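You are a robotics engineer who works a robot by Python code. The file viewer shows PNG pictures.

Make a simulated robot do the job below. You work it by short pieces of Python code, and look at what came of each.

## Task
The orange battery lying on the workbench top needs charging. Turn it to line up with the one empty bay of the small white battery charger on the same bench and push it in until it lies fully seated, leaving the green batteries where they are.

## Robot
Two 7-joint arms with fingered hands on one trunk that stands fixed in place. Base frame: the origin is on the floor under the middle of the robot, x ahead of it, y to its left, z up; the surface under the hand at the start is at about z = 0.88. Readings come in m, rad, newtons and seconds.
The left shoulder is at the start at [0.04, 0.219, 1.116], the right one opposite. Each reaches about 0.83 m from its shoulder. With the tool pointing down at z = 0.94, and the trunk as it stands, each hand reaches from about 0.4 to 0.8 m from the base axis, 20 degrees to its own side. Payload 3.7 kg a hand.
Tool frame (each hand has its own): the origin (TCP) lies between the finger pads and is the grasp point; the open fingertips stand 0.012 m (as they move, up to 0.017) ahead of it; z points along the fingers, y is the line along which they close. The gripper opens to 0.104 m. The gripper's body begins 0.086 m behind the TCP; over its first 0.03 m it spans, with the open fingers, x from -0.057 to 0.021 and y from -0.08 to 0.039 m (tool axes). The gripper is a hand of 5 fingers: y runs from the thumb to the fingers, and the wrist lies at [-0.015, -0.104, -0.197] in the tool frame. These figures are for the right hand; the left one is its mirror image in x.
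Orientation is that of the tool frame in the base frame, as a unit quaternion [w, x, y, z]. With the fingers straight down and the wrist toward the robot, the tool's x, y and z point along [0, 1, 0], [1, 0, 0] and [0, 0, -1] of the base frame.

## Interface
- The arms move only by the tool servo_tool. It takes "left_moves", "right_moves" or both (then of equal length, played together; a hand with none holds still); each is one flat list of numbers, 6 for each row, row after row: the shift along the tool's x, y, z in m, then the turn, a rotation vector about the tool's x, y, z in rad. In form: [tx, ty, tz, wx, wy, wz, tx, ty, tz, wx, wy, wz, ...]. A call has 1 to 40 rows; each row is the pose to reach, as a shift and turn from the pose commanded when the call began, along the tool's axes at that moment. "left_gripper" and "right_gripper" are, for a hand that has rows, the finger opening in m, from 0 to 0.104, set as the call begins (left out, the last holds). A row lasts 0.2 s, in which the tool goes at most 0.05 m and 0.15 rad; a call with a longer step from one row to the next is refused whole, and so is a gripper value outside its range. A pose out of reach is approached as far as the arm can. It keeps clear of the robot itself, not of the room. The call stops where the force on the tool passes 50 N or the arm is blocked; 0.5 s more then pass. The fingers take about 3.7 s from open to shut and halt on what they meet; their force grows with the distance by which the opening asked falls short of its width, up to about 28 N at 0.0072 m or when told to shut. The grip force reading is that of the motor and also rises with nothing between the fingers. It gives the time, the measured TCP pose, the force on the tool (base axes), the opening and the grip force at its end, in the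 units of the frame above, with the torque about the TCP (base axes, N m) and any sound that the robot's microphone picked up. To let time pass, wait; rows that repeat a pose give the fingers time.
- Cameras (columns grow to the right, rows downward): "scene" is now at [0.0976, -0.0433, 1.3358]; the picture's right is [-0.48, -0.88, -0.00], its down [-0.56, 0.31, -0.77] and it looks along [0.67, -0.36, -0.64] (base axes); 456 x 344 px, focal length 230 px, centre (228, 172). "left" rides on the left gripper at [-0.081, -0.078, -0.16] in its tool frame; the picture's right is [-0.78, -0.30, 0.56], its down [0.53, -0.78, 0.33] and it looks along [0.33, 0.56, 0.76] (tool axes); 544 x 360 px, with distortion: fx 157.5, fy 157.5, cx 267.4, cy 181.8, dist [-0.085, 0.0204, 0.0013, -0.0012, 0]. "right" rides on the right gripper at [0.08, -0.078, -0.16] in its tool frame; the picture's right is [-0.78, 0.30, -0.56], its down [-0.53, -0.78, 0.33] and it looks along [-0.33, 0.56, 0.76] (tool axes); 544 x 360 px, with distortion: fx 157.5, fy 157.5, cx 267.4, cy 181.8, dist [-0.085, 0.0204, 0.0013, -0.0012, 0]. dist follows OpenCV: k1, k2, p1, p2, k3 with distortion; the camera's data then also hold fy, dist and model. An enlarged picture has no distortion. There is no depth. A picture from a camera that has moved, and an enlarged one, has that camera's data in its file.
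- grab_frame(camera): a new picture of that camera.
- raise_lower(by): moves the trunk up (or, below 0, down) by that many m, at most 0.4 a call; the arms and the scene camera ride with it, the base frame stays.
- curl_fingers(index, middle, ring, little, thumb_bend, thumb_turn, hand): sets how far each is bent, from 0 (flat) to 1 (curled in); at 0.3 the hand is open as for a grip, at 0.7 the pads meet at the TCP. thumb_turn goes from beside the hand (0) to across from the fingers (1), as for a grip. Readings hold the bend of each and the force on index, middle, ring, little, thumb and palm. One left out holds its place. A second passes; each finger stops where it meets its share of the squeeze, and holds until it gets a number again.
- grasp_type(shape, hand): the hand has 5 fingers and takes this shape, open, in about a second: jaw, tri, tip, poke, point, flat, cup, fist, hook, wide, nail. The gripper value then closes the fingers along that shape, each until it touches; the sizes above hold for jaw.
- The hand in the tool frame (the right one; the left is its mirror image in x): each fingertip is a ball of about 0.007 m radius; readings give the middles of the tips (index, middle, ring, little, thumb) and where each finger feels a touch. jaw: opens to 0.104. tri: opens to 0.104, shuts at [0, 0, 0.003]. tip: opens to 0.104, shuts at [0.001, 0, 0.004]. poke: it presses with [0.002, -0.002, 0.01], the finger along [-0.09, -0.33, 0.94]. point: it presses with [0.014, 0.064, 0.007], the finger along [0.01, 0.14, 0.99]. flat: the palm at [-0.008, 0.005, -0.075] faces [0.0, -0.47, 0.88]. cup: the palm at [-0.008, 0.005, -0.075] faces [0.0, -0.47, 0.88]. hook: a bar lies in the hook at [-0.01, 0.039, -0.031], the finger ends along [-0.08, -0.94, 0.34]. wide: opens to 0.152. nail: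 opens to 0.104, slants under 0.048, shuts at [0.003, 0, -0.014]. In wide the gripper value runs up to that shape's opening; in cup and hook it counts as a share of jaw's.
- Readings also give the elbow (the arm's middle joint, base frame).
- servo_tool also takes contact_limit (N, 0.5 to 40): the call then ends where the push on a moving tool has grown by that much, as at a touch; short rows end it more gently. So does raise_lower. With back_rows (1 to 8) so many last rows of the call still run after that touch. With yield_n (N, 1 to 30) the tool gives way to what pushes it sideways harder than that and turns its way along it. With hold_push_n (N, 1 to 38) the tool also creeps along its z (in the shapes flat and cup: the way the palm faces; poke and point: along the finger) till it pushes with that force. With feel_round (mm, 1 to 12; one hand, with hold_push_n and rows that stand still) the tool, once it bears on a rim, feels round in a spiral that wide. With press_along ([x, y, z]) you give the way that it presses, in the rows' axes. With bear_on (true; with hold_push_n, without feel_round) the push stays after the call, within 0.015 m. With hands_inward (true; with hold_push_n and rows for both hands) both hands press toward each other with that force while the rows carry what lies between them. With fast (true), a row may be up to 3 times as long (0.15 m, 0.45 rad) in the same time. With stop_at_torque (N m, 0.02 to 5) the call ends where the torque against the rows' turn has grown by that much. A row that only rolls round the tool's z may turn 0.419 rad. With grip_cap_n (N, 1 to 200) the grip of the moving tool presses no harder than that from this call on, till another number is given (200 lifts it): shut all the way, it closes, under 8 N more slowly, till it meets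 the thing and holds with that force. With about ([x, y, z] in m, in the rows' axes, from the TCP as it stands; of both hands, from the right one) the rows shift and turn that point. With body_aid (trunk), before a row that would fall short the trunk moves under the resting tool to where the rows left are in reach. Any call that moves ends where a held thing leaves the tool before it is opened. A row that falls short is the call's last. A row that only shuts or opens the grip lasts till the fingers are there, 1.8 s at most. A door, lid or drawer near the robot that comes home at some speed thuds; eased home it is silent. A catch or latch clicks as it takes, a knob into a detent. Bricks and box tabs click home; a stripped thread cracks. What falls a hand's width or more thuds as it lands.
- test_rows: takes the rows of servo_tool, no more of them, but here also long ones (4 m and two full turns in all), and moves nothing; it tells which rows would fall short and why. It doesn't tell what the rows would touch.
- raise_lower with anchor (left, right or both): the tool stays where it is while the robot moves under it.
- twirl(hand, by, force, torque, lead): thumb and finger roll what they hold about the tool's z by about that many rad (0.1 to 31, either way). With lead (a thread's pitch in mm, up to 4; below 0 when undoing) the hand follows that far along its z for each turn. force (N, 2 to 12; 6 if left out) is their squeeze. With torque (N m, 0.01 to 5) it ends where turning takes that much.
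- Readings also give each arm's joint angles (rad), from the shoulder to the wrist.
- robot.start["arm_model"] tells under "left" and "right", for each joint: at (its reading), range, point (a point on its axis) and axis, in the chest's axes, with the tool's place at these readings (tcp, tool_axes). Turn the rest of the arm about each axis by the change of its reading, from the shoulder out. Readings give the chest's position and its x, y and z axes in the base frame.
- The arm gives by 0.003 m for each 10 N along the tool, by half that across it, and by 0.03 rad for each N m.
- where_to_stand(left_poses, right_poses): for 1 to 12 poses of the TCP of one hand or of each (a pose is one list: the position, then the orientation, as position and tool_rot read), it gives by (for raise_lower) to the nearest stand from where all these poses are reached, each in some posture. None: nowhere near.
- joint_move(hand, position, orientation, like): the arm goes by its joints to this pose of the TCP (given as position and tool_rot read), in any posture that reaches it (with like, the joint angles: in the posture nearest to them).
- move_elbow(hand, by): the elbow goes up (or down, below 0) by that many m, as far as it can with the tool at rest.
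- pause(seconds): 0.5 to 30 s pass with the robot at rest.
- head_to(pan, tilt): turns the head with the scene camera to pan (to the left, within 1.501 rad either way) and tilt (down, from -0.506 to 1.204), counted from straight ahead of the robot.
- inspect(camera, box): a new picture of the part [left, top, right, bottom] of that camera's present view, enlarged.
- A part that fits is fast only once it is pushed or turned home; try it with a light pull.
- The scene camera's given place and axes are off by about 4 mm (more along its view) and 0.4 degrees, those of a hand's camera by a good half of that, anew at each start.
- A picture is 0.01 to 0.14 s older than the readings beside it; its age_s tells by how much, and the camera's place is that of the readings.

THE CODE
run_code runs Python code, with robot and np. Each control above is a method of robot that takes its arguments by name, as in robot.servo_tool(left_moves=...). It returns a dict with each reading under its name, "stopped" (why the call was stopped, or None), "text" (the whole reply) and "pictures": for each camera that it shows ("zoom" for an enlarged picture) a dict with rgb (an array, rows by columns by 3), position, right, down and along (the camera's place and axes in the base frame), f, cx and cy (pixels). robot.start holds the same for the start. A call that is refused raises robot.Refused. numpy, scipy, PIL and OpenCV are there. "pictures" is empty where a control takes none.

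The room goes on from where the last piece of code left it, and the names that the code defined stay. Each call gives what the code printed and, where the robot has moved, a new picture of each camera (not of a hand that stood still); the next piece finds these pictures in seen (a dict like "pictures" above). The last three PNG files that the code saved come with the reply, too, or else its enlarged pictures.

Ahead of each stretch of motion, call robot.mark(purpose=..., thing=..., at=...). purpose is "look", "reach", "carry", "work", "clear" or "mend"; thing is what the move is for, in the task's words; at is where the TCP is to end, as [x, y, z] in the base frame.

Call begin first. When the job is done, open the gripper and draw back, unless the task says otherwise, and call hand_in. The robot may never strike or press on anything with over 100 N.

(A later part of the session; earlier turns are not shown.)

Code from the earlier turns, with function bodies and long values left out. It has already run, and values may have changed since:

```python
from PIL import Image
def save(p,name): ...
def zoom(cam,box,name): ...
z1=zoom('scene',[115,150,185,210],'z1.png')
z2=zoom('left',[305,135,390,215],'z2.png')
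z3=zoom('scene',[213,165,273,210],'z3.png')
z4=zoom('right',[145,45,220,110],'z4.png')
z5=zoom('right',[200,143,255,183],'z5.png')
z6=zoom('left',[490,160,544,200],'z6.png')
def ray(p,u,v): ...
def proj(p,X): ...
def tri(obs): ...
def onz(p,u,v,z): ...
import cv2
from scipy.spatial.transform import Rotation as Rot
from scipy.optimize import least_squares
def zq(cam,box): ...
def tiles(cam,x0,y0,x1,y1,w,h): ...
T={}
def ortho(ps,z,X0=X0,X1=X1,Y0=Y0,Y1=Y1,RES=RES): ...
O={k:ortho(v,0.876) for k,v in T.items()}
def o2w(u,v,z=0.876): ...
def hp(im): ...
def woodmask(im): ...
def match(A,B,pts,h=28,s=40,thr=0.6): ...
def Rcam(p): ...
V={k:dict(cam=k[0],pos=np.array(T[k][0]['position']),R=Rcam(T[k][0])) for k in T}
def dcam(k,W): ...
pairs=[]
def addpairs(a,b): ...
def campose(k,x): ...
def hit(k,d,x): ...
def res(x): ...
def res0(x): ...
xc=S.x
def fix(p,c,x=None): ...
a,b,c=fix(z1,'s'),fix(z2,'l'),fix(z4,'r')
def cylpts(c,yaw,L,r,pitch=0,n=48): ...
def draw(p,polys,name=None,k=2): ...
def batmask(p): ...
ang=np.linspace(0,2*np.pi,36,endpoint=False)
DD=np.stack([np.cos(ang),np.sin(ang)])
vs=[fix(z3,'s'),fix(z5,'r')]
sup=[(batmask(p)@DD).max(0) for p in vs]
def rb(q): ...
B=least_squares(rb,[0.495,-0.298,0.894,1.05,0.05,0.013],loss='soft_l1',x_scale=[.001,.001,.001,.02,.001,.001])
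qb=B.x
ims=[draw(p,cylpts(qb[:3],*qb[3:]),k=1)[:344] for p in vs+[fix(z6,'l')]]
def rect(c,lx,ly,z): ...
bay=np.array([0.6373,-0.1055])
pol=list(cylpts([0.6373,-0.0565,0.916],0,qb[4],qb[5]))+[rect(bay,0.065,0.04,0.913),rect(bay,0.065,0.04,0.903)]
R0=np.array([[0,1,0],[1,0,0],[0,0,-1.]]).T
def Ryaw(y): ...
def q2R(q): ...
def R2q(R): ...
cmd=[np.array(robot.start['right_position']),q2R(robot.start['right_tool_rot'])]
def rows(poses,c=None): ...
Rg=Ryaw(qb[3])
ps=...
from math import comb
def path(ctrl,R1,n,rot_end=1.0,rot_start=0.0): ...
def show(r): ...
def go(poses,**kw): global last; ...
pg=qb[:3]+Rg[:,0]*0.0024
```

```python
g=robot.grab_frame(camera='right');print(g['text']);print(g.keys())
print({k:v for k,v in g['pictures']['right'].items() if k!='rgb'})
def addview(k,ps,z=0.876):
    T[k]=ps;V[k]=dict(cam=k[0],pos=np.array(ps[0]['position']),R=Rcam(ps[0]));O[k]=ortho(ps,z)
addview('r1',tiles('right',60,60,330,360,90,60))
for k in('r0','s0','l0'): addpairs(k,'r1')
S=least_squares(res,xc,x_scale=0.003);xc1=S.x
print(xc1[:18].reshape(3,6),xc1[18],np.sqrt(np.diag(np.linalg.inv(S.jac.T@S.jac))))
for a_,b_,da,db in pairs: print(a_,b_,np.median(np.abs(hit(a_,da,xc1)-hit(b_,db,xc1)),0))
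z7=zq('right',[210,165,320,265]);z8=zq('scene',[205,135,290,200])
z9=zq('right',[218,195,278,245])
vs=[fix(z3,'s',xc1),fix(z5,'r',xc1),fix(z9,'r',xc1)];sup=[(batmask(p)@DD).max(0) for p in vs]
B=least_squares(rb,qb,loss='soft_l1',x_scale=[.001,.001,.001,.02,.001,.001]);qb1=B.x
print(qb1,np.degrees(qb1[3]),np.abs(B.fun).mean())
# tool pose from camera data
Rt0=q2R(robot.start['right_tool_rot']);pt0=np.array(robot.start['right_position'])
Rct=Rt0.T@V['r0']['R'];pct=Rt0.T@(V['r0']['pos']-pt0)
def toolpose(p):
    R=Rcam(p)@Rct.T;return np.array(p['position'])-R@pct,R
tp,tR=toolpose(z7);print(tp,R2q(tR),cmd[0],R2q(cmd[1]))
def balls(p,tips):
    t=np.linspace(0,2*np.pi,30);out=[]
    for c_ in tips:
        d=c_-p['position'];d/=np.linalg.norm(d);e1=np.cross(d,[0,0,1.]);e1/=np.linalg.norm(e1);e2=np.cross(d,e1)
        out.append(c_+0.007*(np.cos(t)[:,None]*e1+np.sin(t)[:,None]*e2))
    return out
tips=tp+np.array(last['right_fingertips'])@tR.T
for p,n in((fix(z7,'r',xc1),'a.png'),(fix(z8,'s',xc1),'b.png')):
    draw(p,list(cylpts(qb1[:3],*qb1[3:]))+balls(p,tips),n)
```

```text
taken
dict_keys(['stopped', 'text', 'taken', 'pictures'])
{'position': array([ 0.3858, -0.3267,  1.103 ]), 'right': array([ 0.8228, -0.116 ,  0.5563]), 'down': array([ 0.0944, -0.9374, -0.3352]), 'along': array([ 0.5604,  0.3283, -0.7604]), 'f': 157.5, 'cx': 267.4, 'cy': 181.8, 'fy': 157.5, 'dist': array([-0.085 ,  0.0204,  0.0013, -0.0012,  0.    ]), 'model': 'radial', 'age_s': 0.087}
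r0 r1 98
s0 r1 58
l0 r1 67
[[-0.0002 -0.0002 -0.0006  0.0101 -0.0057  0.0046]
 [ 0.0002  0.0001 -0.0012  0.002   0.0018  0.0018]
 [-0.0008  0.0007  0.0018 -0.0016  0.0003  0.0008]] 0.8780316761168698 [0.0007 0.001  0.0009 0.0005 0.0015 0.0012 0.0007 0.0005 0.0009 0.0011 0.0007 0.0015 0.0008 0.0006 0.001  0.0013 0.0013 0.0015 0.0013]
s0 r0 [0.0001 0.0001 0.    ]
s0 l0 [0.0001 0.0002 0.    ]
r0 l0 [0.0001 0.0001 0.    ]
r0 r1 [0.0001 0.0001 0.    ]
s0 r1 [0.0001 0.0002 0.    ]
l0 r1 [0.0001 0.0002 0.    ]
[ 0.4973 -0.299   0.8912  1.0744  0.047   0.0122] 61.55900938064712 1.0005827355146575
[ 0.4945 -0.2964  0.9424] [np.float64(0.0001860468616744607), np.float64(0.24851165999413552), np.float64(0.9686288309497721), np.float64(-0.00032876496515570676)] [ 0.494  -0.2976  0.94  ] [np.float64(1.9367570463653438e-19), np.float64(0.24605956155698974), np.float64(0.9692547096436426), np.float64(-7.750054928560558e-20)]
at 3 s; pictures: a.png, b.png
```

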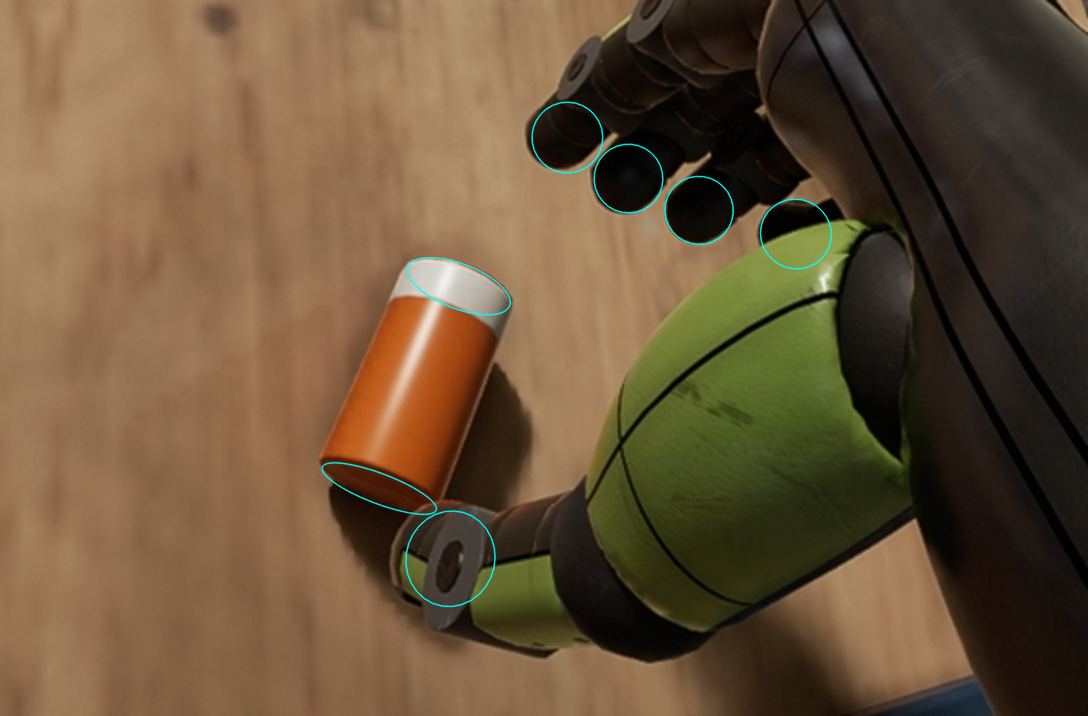

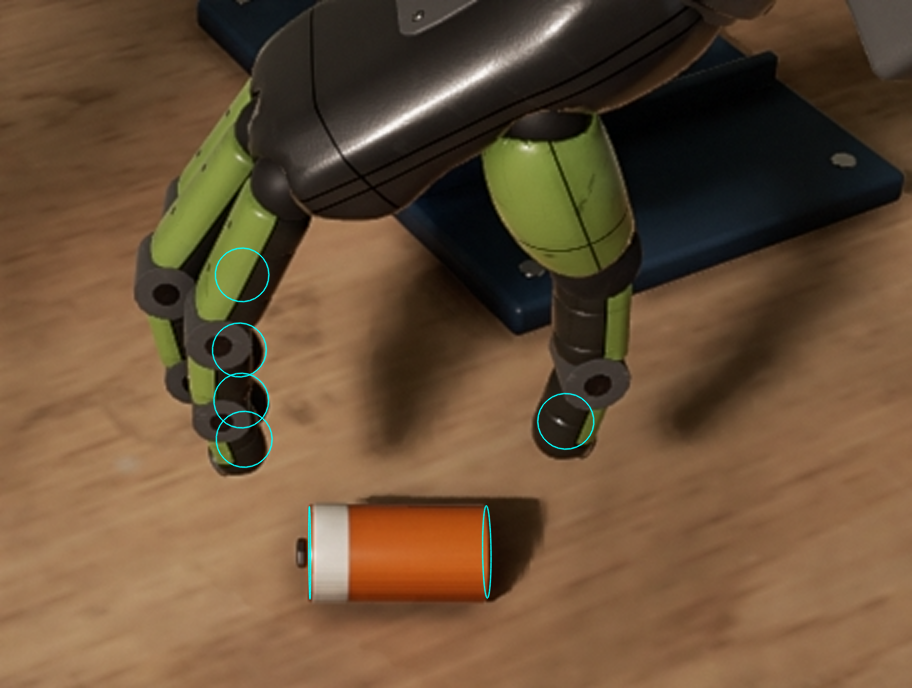

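```python
xc=xc1;qb=qb1
tgt=qb[:3]+Rg[:,0]*0.0024+Rg[:,1]*0.0007;tgt[2]=0.8998
d=tgt-tp;print(d)
robot.mark(purpose='reach',thing='orange battery',at=[float(v) for v in tgt])
r=go(path([cmd[0]+d],Rg,5))
z7=zq('right',[210,150,320,250]);z8=zq('scene',[210,160,280,213])
tp,tR=toolpose(z7);print(tp,tR.T@(qb[:3]-tp))
tips=tp+np.array(last['right_fingertips'])@tR.T
for p,n in((fix(z7,'r'),'a.png'),(fix(z8,'s'),'b.png')):
    draw(p,list(cylpts(qb[:3],*qb[3:]))+balls(p,tips),n)
z9=zq('left',[470,145,544,205]);draw(fix(z9,'l'),[],'c.png')
```

```text
[ 0.0011 -0.0008 -0.0426]
time_s: 4.7
right_position: [0.4937, -0.2955, 0.9001]
right_tool_rot: [-0.001, 0.248, 0.969, 0.001]
right_contact_force: [0.0, -0.3, -0.2]
right_moment: [-0.01, -0.01, 0.0]
right_grip_width: 0.0666
right_grip_force: 0.1
right_shape: jaw
right_bend: [0.44, 0.45, 0.44, 0.46, 0.45, 0.99]
right_finger forces: [0.1, 0.0, 0.0, 0.1, 0.1, 0.0]
right_fingertips: [[0.0056, 0.0395, 0.0036], [-0.0109, 0.0404, 0.0047], [-0.0268, 0.041, 0.0008], [-0.0421, 0.0403, -0.0121], [-0.0002, -0.0414, 0.0028]]
right_joint angles: [0.768, 0.901, -0.415, 1.616, 1.499, -1.511, -0.663]
right_elbow: [0.1953, -0.4641, 0.9811]
right joints allow a turn about the tool's z of: [3.665, -2.443]
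trunk travel left (down, up): [-0.353, 0.118]
chest position: [0.0023, -0.002, 1.1145]
chest axes: [[1.0, 0.0, -0.0024], [0.0, 1.0, 0.0014], [0.0024, -0.0014, 1.0]]
head pan, tilt: [-0.497, 0.696]
[ 0.4951 -0.2958  0.8998] [-0.0035 -0.0017  0.0086]
at 5 s; pictures: scene, right, a.png, b.png, c.png
```

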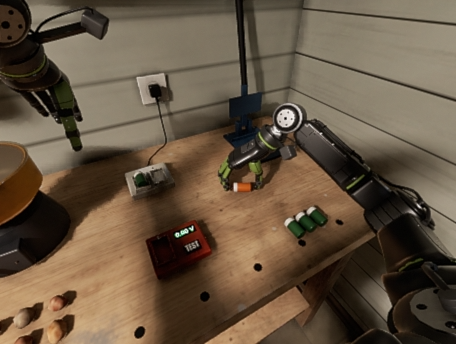

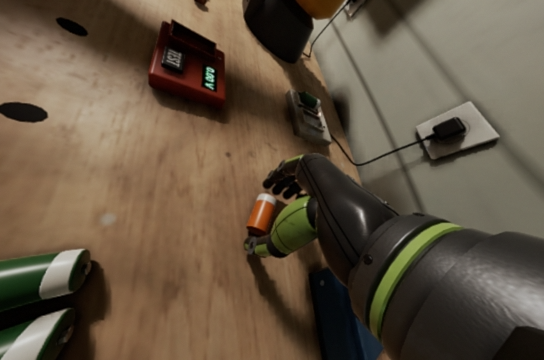

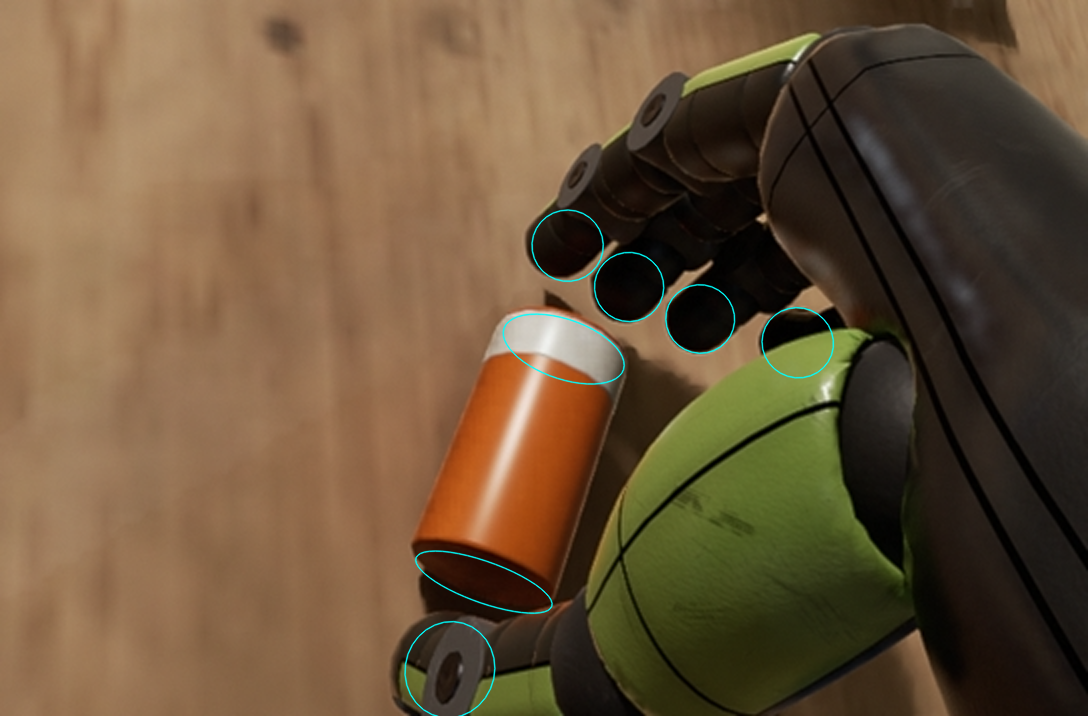

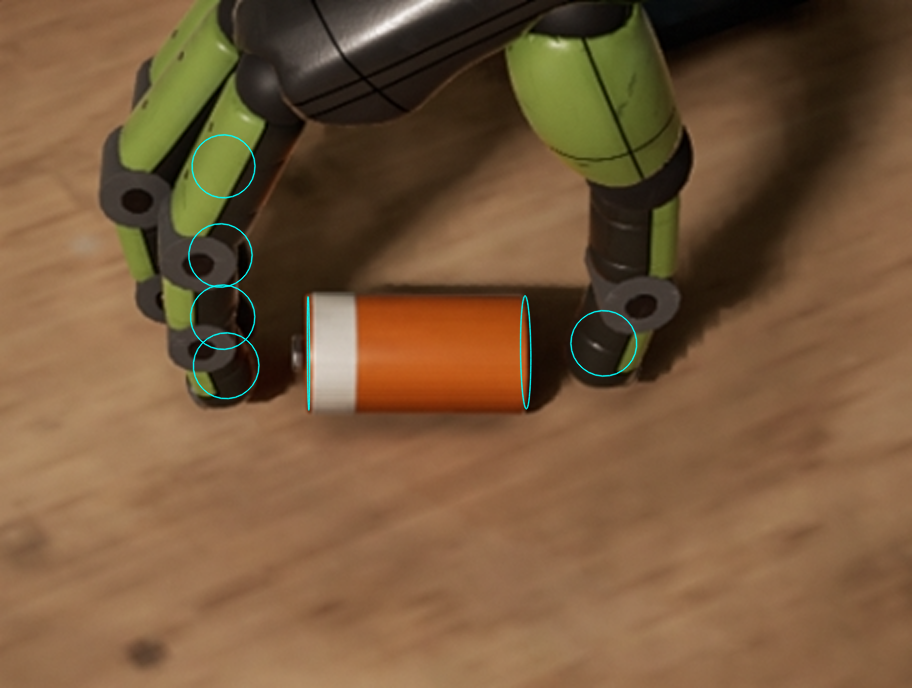

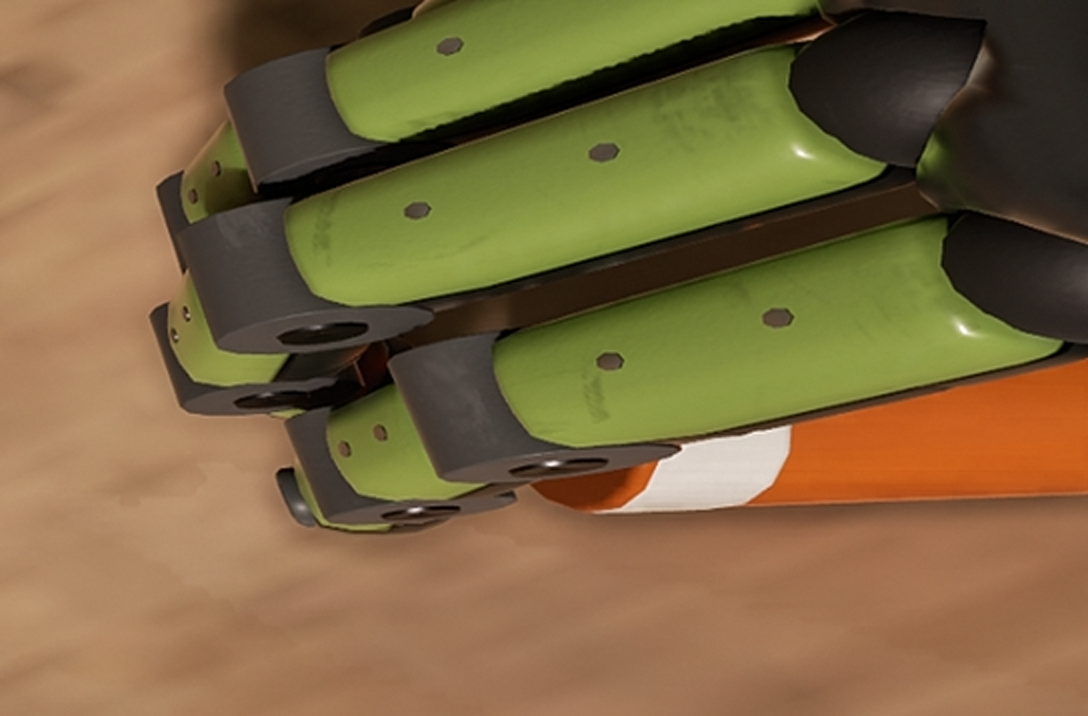

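```python
r=go([(cmd[0]-Rg[:,0]*0.0006,Rg)],right_gripper=0.039,grip_cap_n=18)
z7=zq('right',[225,165,305,255]);z8=zq('scene',[210,160,280,213])
tp,tR=toolpose(z7);print(tp,tR.T@(qb[:3]-tp))
tips=tp+np.array(last['right_fingertips'])@tR.T
for p,n in((fix(z7,'r'),'a.png'),(fix(z8,'s'),'b.png')):
    draw(p,list(cylpts(qb[:3],*qb[3:]))+balls(p,tips),n)
```

```text
time_s: 6.0
right_position: [0.4941, -0.2965, 0.8991]
right_tool_rot: [-0.001, 0.248, 0.969, 0.001]
right_contact_force: [-0.2, 0.7, -0.1]
right_moment: [0.03, -0.01, 0.03]
right_grip_width: 0.044
right_grip_force: 18.2
right_shape: jaw
right_bend: [0.52, 0.52, 0.57, 0.57, 0.55, 1.0]
right_finger forces: [9.3, 6.7, 0.1, 0.0, 16.1, 0.1]
right_fingertips: [[0.0046, 0.0305, 0.004], [-0.0111, 0.0307, 0.0031], [-0.027, 0.0236, 0.0], [-0.0419, 0.0255, -0.0123], [0.0007, -0.0291, 0.0029]]
right_touch: [[0.0055, 0.0268, 0.0044], [-0.0109, 0.0269, 0.0045], -, -, [0.0, -0.0238, 0.0027]]
right_joint angles: [0.766, 0.901, -0.415, 1.616, 1.499, -1.51, -0.665]
right_elbow: [0.1953, -0.4641, 0.9811]
right joints allow a turn about the tool's z of: [3.665, -2.443]
trunk travel left (down, up): [-0.353, 0.118]
chest position: [0.0024, -0.002, 1.1145]
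chest axes: [[1.0, 0.0, -0.0024], [0.0, 1.0, 0.0015], [0.0024, -0.0015, 1.0]]
head pan, tilt: [-0.497, 0.696]
[ 0.4952 -0.2964  0.8993] [-0.0031 -0.0012  0.0081]
at 6 s; pictures: scene, right, a.png, b.png
```

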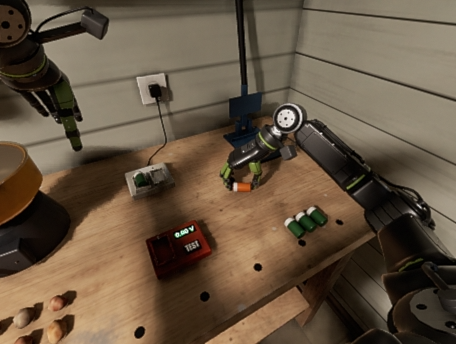

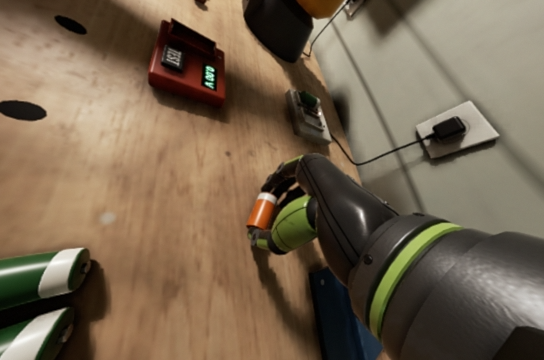

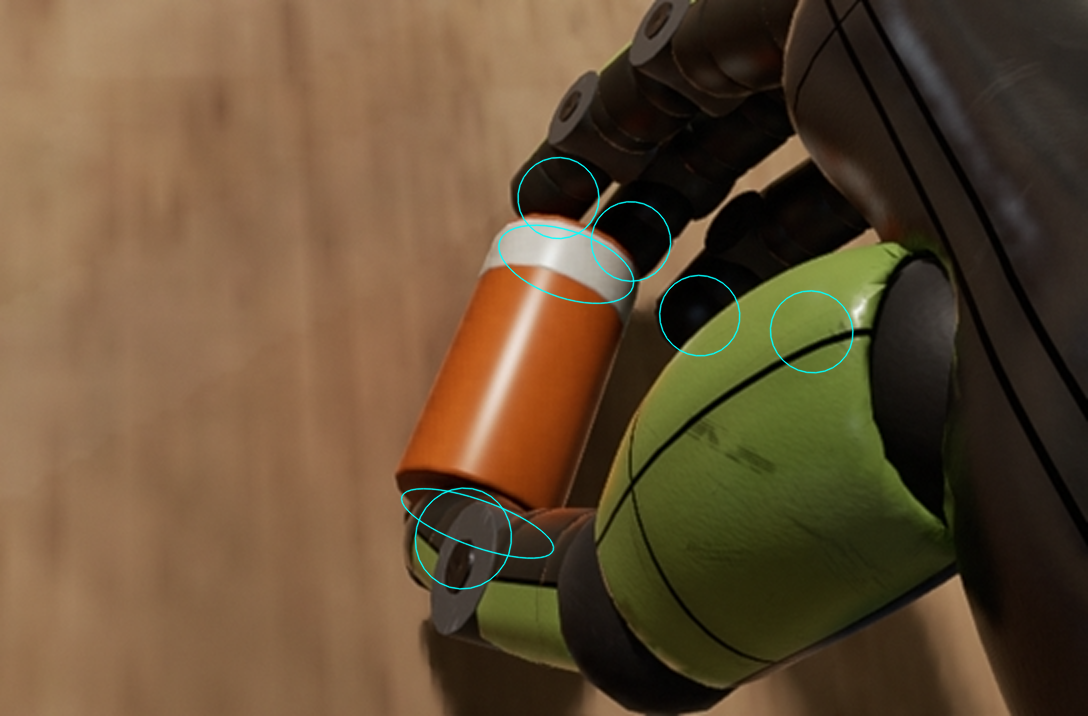

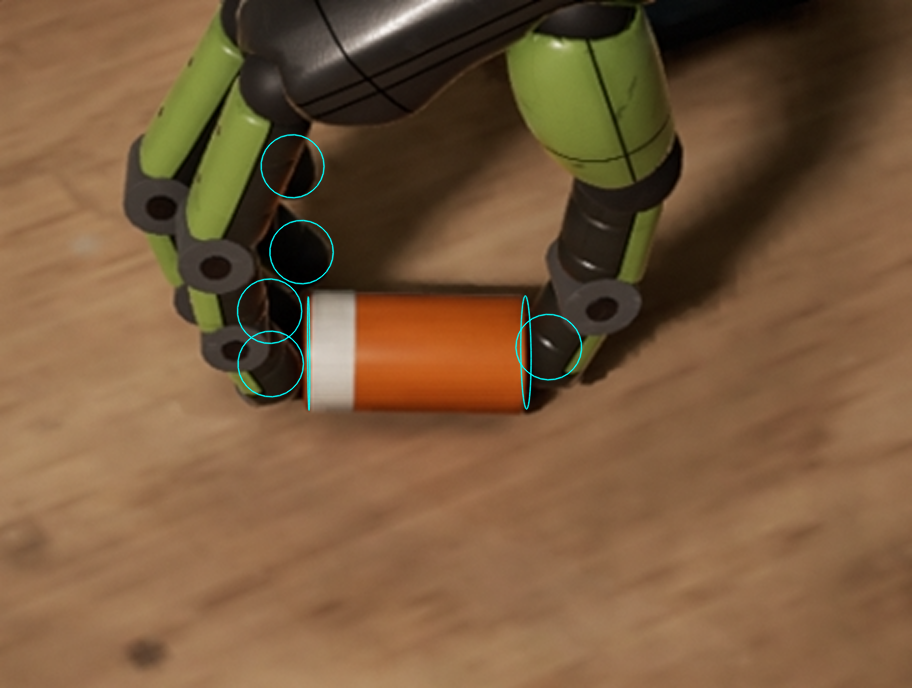

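```python
def baycalc(x=None):
    a,b,c=fix(z1,'s',x),fix(z2,'l',x),fix(z4,'r',x)
    return np.array([tri([(a,223.5,121),(b,235.5,152),(c,326,156)])[0],tri([(a,295,100),(b,299,113),(c,388,206)])[0],tri([(a,330,168),(b,377,203),(c,326,254)])[0],tri([(a,254,191),(b,304,243),(c,256,200)])[0]])
BC=baycalc();bay=BC.mean(0);print(BC,bay)
inh=np.array([-0.0028,0.001,0.008])
off=tp-cmd[0];print(off)
above=np.array([bay[0],bay[1],bay[2]+0.0125+0.010])-R0@inh
pa=above-off*[1,0.5,1]
poses=path([cmd[0]+[0,0,0.085],pa+[-0.004,-0.006,0.045],pa],R0,16,rot_start=0.12,rot_end=0.9)
for p,_ in poses: print(p)
t=robot.test_rows(right_moves=rows(poses))['text'];print(t)
if t.startswith('every row'):
    robot.mark(purpose='carry',thing='orange battery',at=[float(above[0]),float(above[1]),float(above[2]-0.019)])
    r=go(poses)
```

```text
[[ 0.6708 -0.0858  0.91  ]
 [ 0.6712 -0.1228  0.9099]
 [ 0.6086 -0.1228  0.9103]
 [ 0.608  -0.0857  0.9111]] [ 0.6397 -0.1043  0.9103]
[-0.0004  0.0023  0.002 ]
[ 0.4957 -0.2986  0.9002]
[ 0.4964 -0.2977  0.9079]
[ 0.499  -0.2941  0.9188]
[ 0.5048 -0.2862  0.9312]
[ 0.5147 -0.2727  0.9435]
[ 0.5288 -0.2535  0.9542]
[ 0.5463 -0.2295  0.9621]
[ 0.5659 -0.2029  0.9669]
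[ 0.5855 -0.1761  0.9682]
[ 0.6033 -0.1517  0.9664]
[ 0.6179 -0.1318  0.9622]
[ 0.6283 -0.1175  0.9564]
[ 0.6347 -0.1087  0.9501]
[ 0.6378 -0.1044  0.9444]
[ 0.6389 -0.1029  0.9404]
[ 0.6391 -0.1026  0.9389]
every row is in reach
right fingertips at the last pose, as now bent (base frame): [[0.669, -0.096, 0.937], [0.669, -0.112, 0.937], [0.662, -0.128, 0.941], [0.664, -0.143, 0.953], [0.609, -0.101, 0.937]]
time_s: 8.6
right_position: [0.5999, -0.1553, 0.9678]
right_tool_rot: [0.001, 0.58, 0.815, 0.0]
right_contact_force: [0.3, -0.4, -0.1]
right_moment: [-0.01, 0.03, 0.0]
right_grip_width: 0.0385
right_grip_force: 0.0
right_shape: jaw
right_bend: [0.55, 0.55, 0.55, 0.55, 0.56, 1.0]
right_finger forces: [0.0, 0.0, 0.0, 0.0, 0.0, 0.0]
right_fingertips: [[0.0051, 0.027, 0.0038], [-0.011, 0.0263, 0.0034], [-0.0267, 0.0271, 0.0013], [-0.0425, 0.0287, -0.0122], [0.0, -0.0277, 0.0031]]
right_joint angles: [1.141, 0.483, -0.695, 1.548, 0.846, -1.566, 0.332]
right_elbow: [0.3076, -0.3578, 1.01]
right joints allow a turn about the tool's z of: [2.269, -1.571]
trunk travel left (down, up): [-0.353, 0.119]
chest position: [0.0026, -0.0015, 1.1145]
chest axes: [[1.0, -0.0001, -0.0026], [0.0001, 1.0, 0.001], [0.0026, -0.001, 1.0]]
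head pan, tilt: [-0.497, 0.696]
stopped in row 10 (right hand): the held thing left the tool; the commanded pose is now the measured one
at 9 s; pictures: scene, right
```

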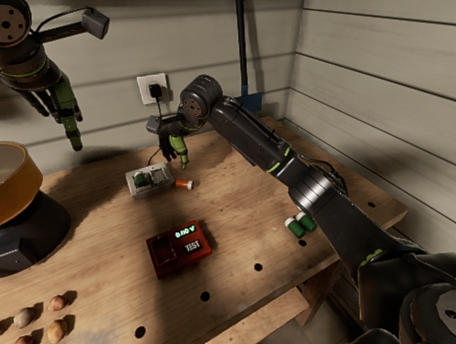

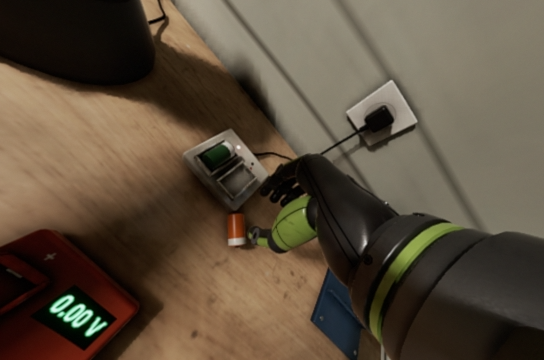

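```python
print(last['text'][-600:])
y1=zq('scene',[120,150,210,215]);y2=zq('left',[310,130,450,230]);y3=zq('right',[175,120,305,260])
draw(y1,[],'a.png');draw(y2,[],'b.png');draw(y3,[],'c.png')
```

```text
027, 0.0038], [-0.011, 0.0263, 0.0034], [-0.0267, 0.0271, 0.0013], [-0.0425, 0.0287, -0.0122], [0.0, -0.0277, 0.0031]]
right_joint angles: [1.141, 0.483, -0.695, 1.548, 0.846, -1.566, 0.332]
right_elbow: [0.3076, -0.3578, 1.01]
right joints allow a turn about the tool's z of: [2.269, -1.571]
trunk travel left (down, up): [-0.353, 0.119]
chest position: [0.0026, -0.0015, 1.1145]
chest axes: [[1.0, -0.0001, -0.0026], [0.0001, 1.0, 0.001], [0.0026, -0.001, 1.0]]
head pan, tilt: [-0.497, 0.696]
stopped in row 10 (right hand): the held thing left the tool; the commanded pose is now the measured one
at 9 s; pictures: a.png, b.png, c.png
```

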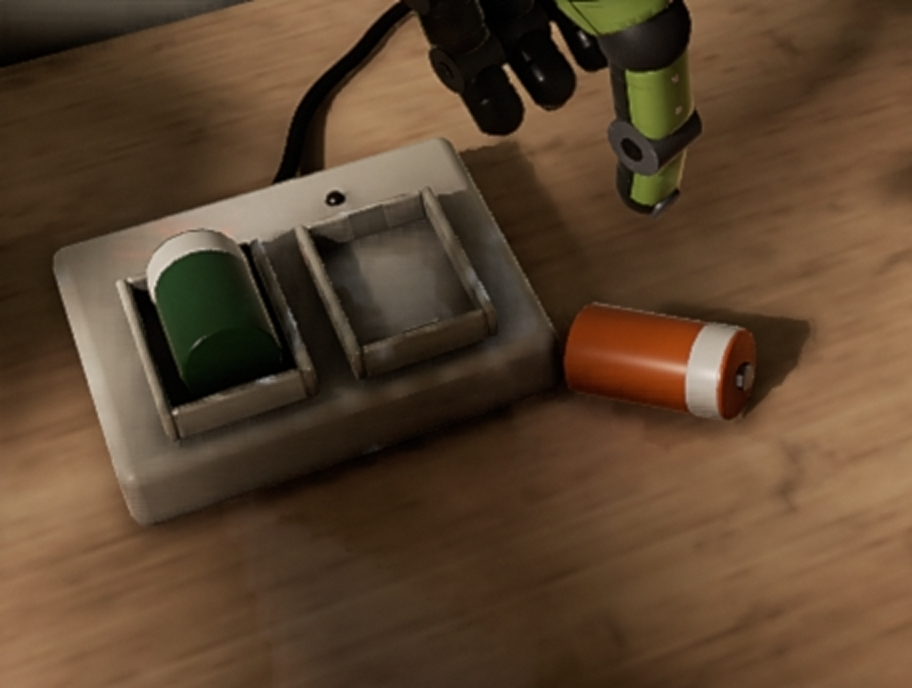

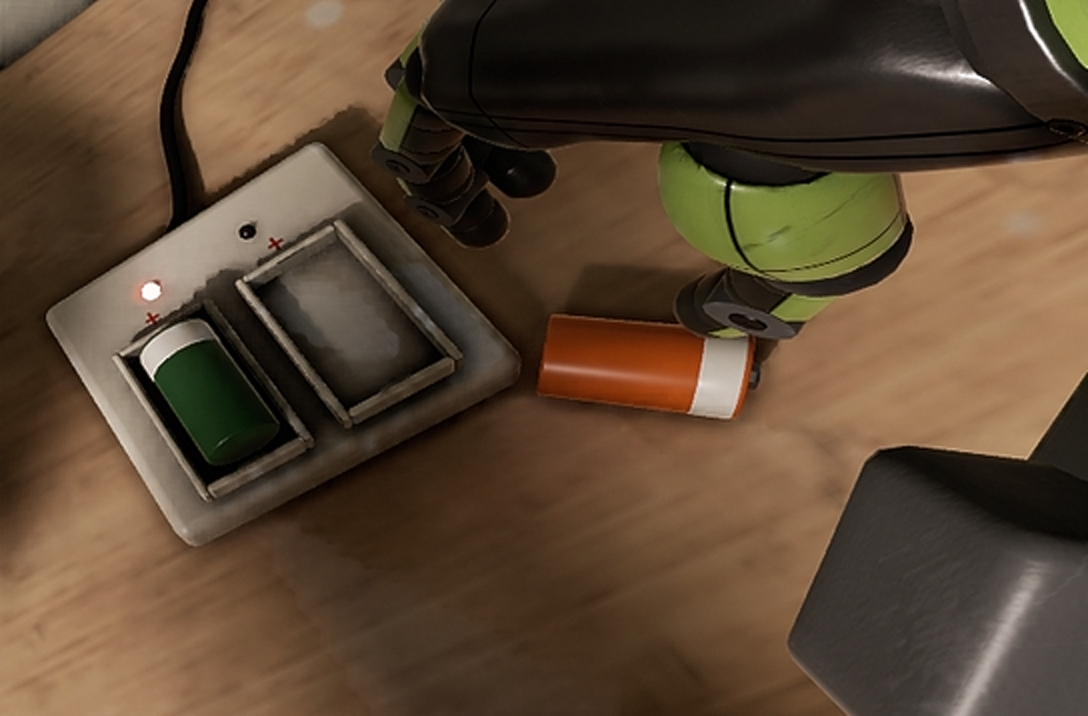

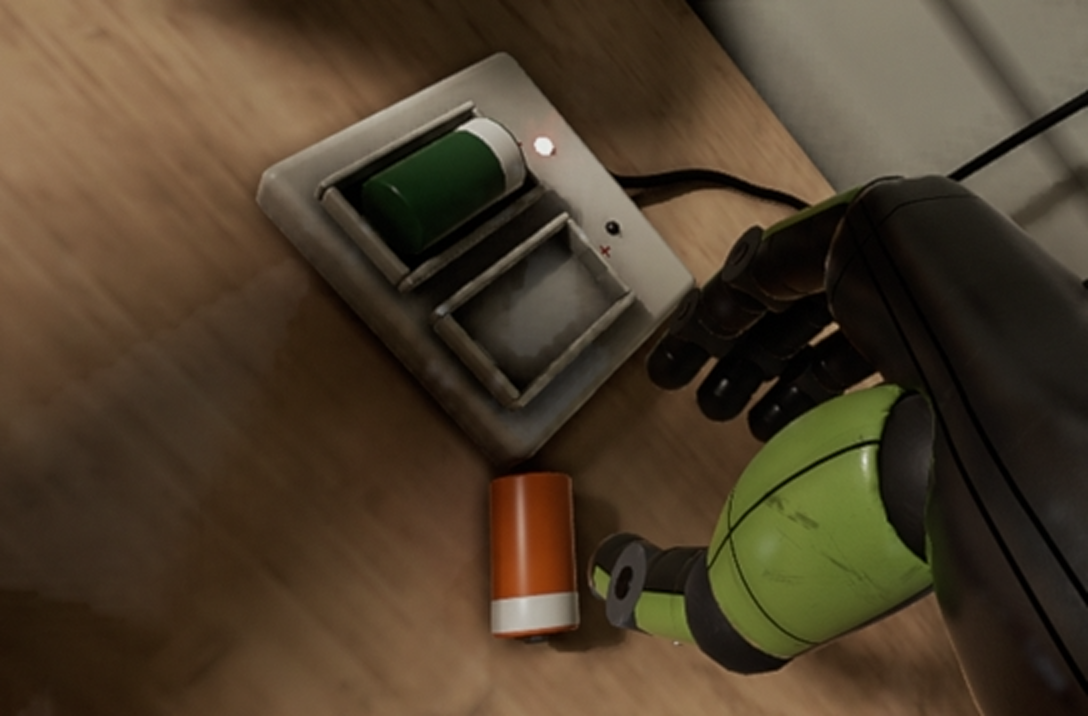

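```python
addview('r2',tiles('right',0,60,330,360,90,60))
for k in('r0','s0','l0','r1'): addpairs(k,'r2')
S=least_squares(res,least_squares(res0,xc,loss='soft_l1',x_scale=0.003).x,x_scale=0.003);xc2=S.x
print(xc2[:18].reshape(3,6),xc2[18])
for a_,b_,da,db in pairs: print(a_,b_,np.median((hit(a_,da,xc)-hit(b_,db,xc)),0),np.median(np.abs(hit(a_,da,xc2)-hit(b_,db,xc2)),0))
w1=zq('scene',[160,165,210,203]);w2=zq('right',[210,205,265,255])
for x_ in (xc,xc2):
    vs=[fix(w1,'s',x_),fix(w2,'r',x_)]
    print('nub',tri([(fix(y1,'s',x_),374,188),(fix(y2,'l',x_),378,188),(fix(y3,'r',x_),269,319.5)]),baycalc(x_).mean(0))
    print('mid',tri([(fix(y1,'s',x_),330,181),(fix(y2,'l',x_),322,183),(fix(y3,'r',x_),267,277)]))
q0=np.r_[tri([(fix(y1,'s',xc2),330,181),(fix(y2,'l',xc2),322,183),(fix(y3,'r',xc2),267,277)])[0],np.radians(-132),0.047,0.0122]
for p,n in ((fix(w1,'s',xc2),'a.png'),(fix(y2,'l',xc2),'b.png'),(fix(w2,'r',xc2),'c.png')): draw(p,cylpts(q0[:3],*q0[3:]),n)
```

```text
r0 r2 71
s0 r2 62
l0 r2 76
r1 r2 43
[[-0.0007 -0.0009  0.0018  0.0111 -0.0041  0.0048]
 [ 0.0005 -0.0009 -0.0014  0.0008  0.0029  0.0016]
 [ 0.0004  0.0011  0.0014  0.      0.0016 -0.0002]] 0.8805818008243852
s0 r0 [0. 0. 0.] [0.0001 0.0002 0.    ]
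s0 l0 [-0. -0.  0.] [0.0001 0.0002 0.    ]
r0 l0 [ 0. -0.  0.] [0.0001 0.0001 0.    ]
r0 r1 [0. 0. 0.] [0.0001 0.0004 0.    ]
s0 r1 [-0.      0.0001  0.    ] [0.0001 0.0004 0.    ]
l0 r1 [ 0. -0.  0.] [0.0001 0.0002 0.    ]
r0 r2 [0.0013 0.0017 0.    ] [0.0003 0.0002 0.    ]
s0 r2 [0.0013 0.0017 0.    ] [0.0002 0.0002 0.    ]
l0 r2 [0.0012 0.0016 0.    ] [0.0002 0.0002 0.    ]
r1 r2 [0.0011 0.0016 0.    ] [0.0002 0.0002 0.    ]
nub (array([ 0.5692, -0.1827,  0.8906]), array([0.0004, 0.0004, 0.0008])) [ 0.6397 -0.1043  0.9103]
mid (array([ 0.5857, -0.1635,  0.8916]), array([0.001 , 0.0001, 0.0011]))
nub (array([ 0.5688, -0.1832,  0.8923]), array([0.0002, 0.0005, 0.0007])) [ 0.638  -0.1057  0.9127]
mid (array([ 0.5852, -0.1641,  0.8935]), array([0.0005, 0.0008, 0.0008]))
at 9 s; pictures: a.png, b.png, c.png
```

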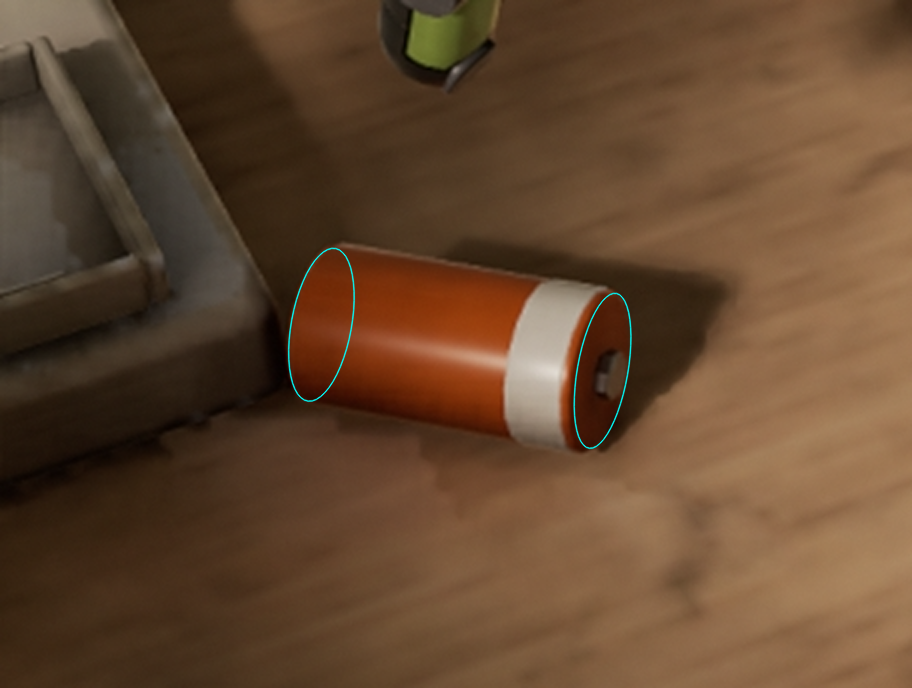

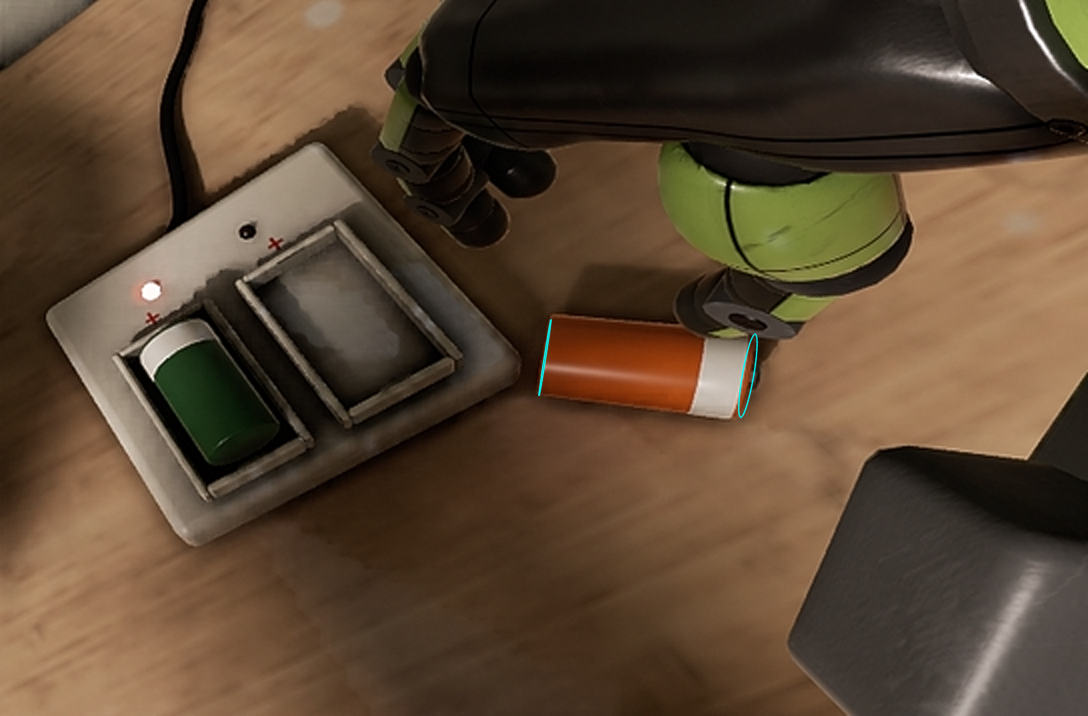

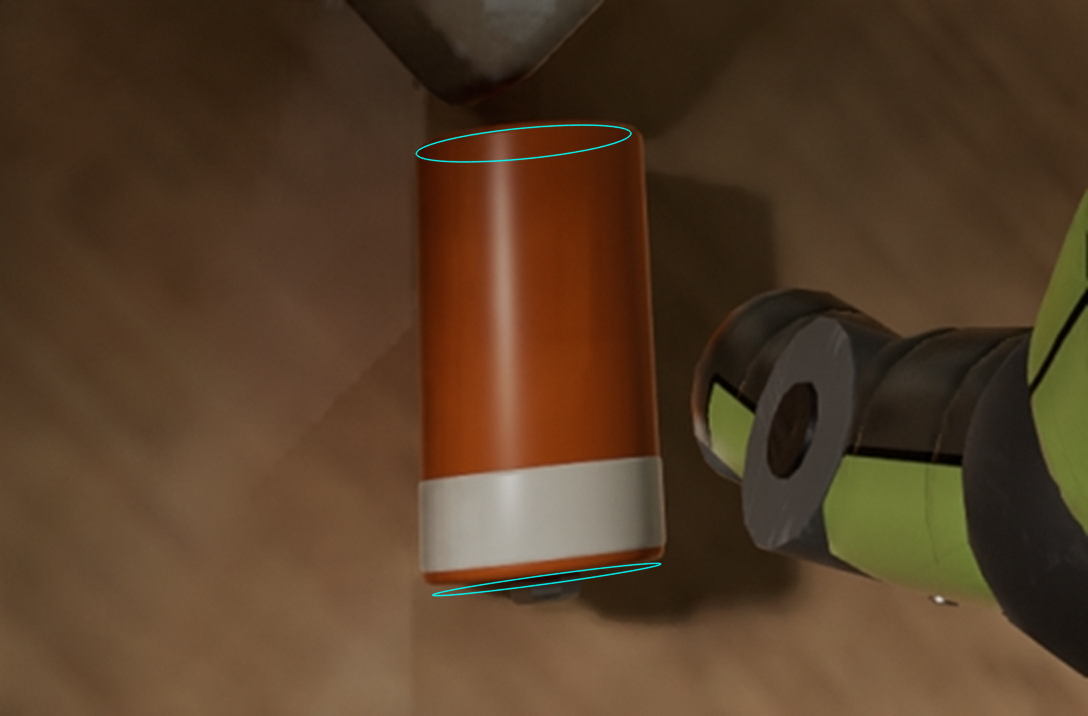

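```python
xc=xc2
bat=np.array([0.5855,-0.1638,0.893]);byaw=np.radians(-133);bay=np.array([0.6385,-0.1053,0.912])
def Rs(yaw,t): return Ryaw(yaw)@Rot.from_euler('y',-np.radians(t)).as_matrix()
for t in (0,4,8,12,16):
    Rp=Rs(byaw+np.pi/2,t);Rq=Rs(np.pi/2,t)
    ps=[(bat+[0,0,0.045],Rp),(bat+[0,0,0.003],Rp),(bat+[0,0,0.045],Rp),((bat+bay)/2+[0,0,0.04],Rs(0.4,t)),(bay+[0,0,0.028],Rq),(bay+[0,0,0.008],Rq),(bay+[0,0,0.05],Rq)]
    print(t,robot.test_rows(right_moves=rows(ps))['text'])
```

```text
0 every row is in reach
right fingertips at the last pose, as now bent (base frame): [[0.631, -0.078, 0.959], [0.648, -0.078, 0.96], [0.664, -0.078, 0.962], [0.68, -0.076, 0.975], [0.637, -0.133, 0.96]]
4 every row is in reach
right fingertips at the last pose, as now bent (base frame): [[0.631, -0.078, 0.958], [0.648, -0.078, 0.96], [0.664, -0.078, 0.963], [0.679, -0.076, 0.978], [0.637, -0.133, 0.96]]
8 every row is in reach
right fingertips at the last pose, as now bent (base frame): [[0.631, -0.078, 0.958], [0.648, -0.078, 0.961], [0.664, -0.078, 0.965], [0.678, -0.076, 0.98], [0.637, -0.133, 0.96]]
12 every row is in reach
right fingertips at the last pose, as now bent (base frame): [[0.632, -0.078, 0.957], [0.648, -0.078, 0.962], [0.663, -0.078, 0.967], [0.676, -0.076, 0.983], [0.637, -0.133, 0.96]]
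16 every row is in reach
right fingertips at the last pose, as now bent (base frame): [[0.632, -0.078, 0.957], [0.648, -0.078, 0.963], [0.663, -0.078, 0.969], [0.675, -0.076, 0.986], [0.638, -0.133, 0.96]]
at 9 s; pictures: scene
```

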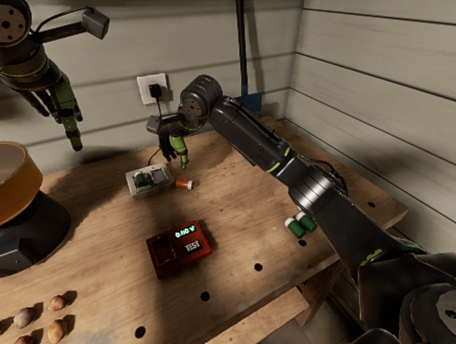

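```python
TILT=6
Rp=Rs(byaw+np.pi/2,TILT);Rq=Rs(np.pi/2,TILT)
want=np.array([-0.0005,0.0,0.0025])   # battery body centre in the tool frame
pg=bat-Rp@want
robot.mark(purpose='mend',thing='orange battery',at=[float(v) for v in pg])
r=robot.grasp_type(shape='tri',hand='right');print(r['right_fingertips'],r['right_position'],r['stopped'])
r=go(path([pg+[0,0,0.065],pg+[0,0,0.035]],Rp,13),right_gripper=0.044)
def look(box=[215,150,315,250],sbox=None,lbox=None,cyl=None):
    global tp,tR,zr,zs,zl
    zr=zq('right',box);tp,tR=toolpose(zr);print('tool by camera',tp,'cmd',cmd[0])
    tips=tp+np.array(last['right_fingertips'])@tR.T
    L=[(fix(zr,'r'),'a.png')]
    if sbox: zs=zq('scene',sbox);L.append((fix(zs,'s'),'b.png'))
    if lbox: zl=zq('left',lbox);L.append((fix(zl,'l'),'c.png'))
    for p,n in L: draw(p,(list(cyl) if cyl else [])+balls(p,tips[[0,1,4]]),n)
look(sbox=[145,140,225,205],cyl=cylpts(bat,byaw,0.047,0.0125))
print(tR.T@(bat-tp))
```

```text
[[0.0089, 0.0576, 0.003], [-0.0087, 0.0585, 0.0038], [-0.0248, -0.0073, -0.0521], [-0.0367, -0.0091, -0.057], [-0.0003, -0.0594, 0.002]] [0.5982, -0.1537, 0.9688] None
time_s: 12.6
right_position: [0.5835, -0.1627, 0.9312]
right_tool_rot: [0.02, 0.917, 0.396, -0.049]
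right_contact_force: [-0.2, 0.2, 0.4]
right_moment: [0.05, 0.0, 0.02]
right_grip_width: 0.0443
right_grip_force: 0.1
right_shape: tri
right_bend: [0.53, 0.53, 0.95, 0.96, 0.52, 1.0]
right_finger forces: [0.0, 0.0, 0.0, 0.0, 0.2, 0.0]
right_fingertips: [[0.0079, 0.0291, 0.0039], [-0.0092, 0.0292, 0.0034], [-0.0249, -0.0062, -0.0547], [-0.0367, -0.0075, -0.0616], [-0.0003, -0.0294, 0.0027]]
right_joint angles: [1.292, 0.332, -1.079, 1.426, 0.534, -2.014, 1.414]
right_elbow: [0.3363, -0.3066, 1.0392]
right joints allow a turn about the tool's z of: [1.222, -2.618]
trunk travel left (down, up): [-0.353, 0.119]
chest position: [0.0029, -0.0004, 1.1149]
chest axes: [[1.0, 0.0, -0.0029], [0.0, 1.0, 0.0003], [0.0029, -0.0003, 1.0]]
head pan, tilt: [-0.497, 0.696]
tool by camera [ 0.5842 -0.163   0.9314] cmd [ 0.586  -0.1632  0.9304]
[0.0044 0.0017 0.0381]
at 13 s; pictures: scene, right, a.png, b.png
```

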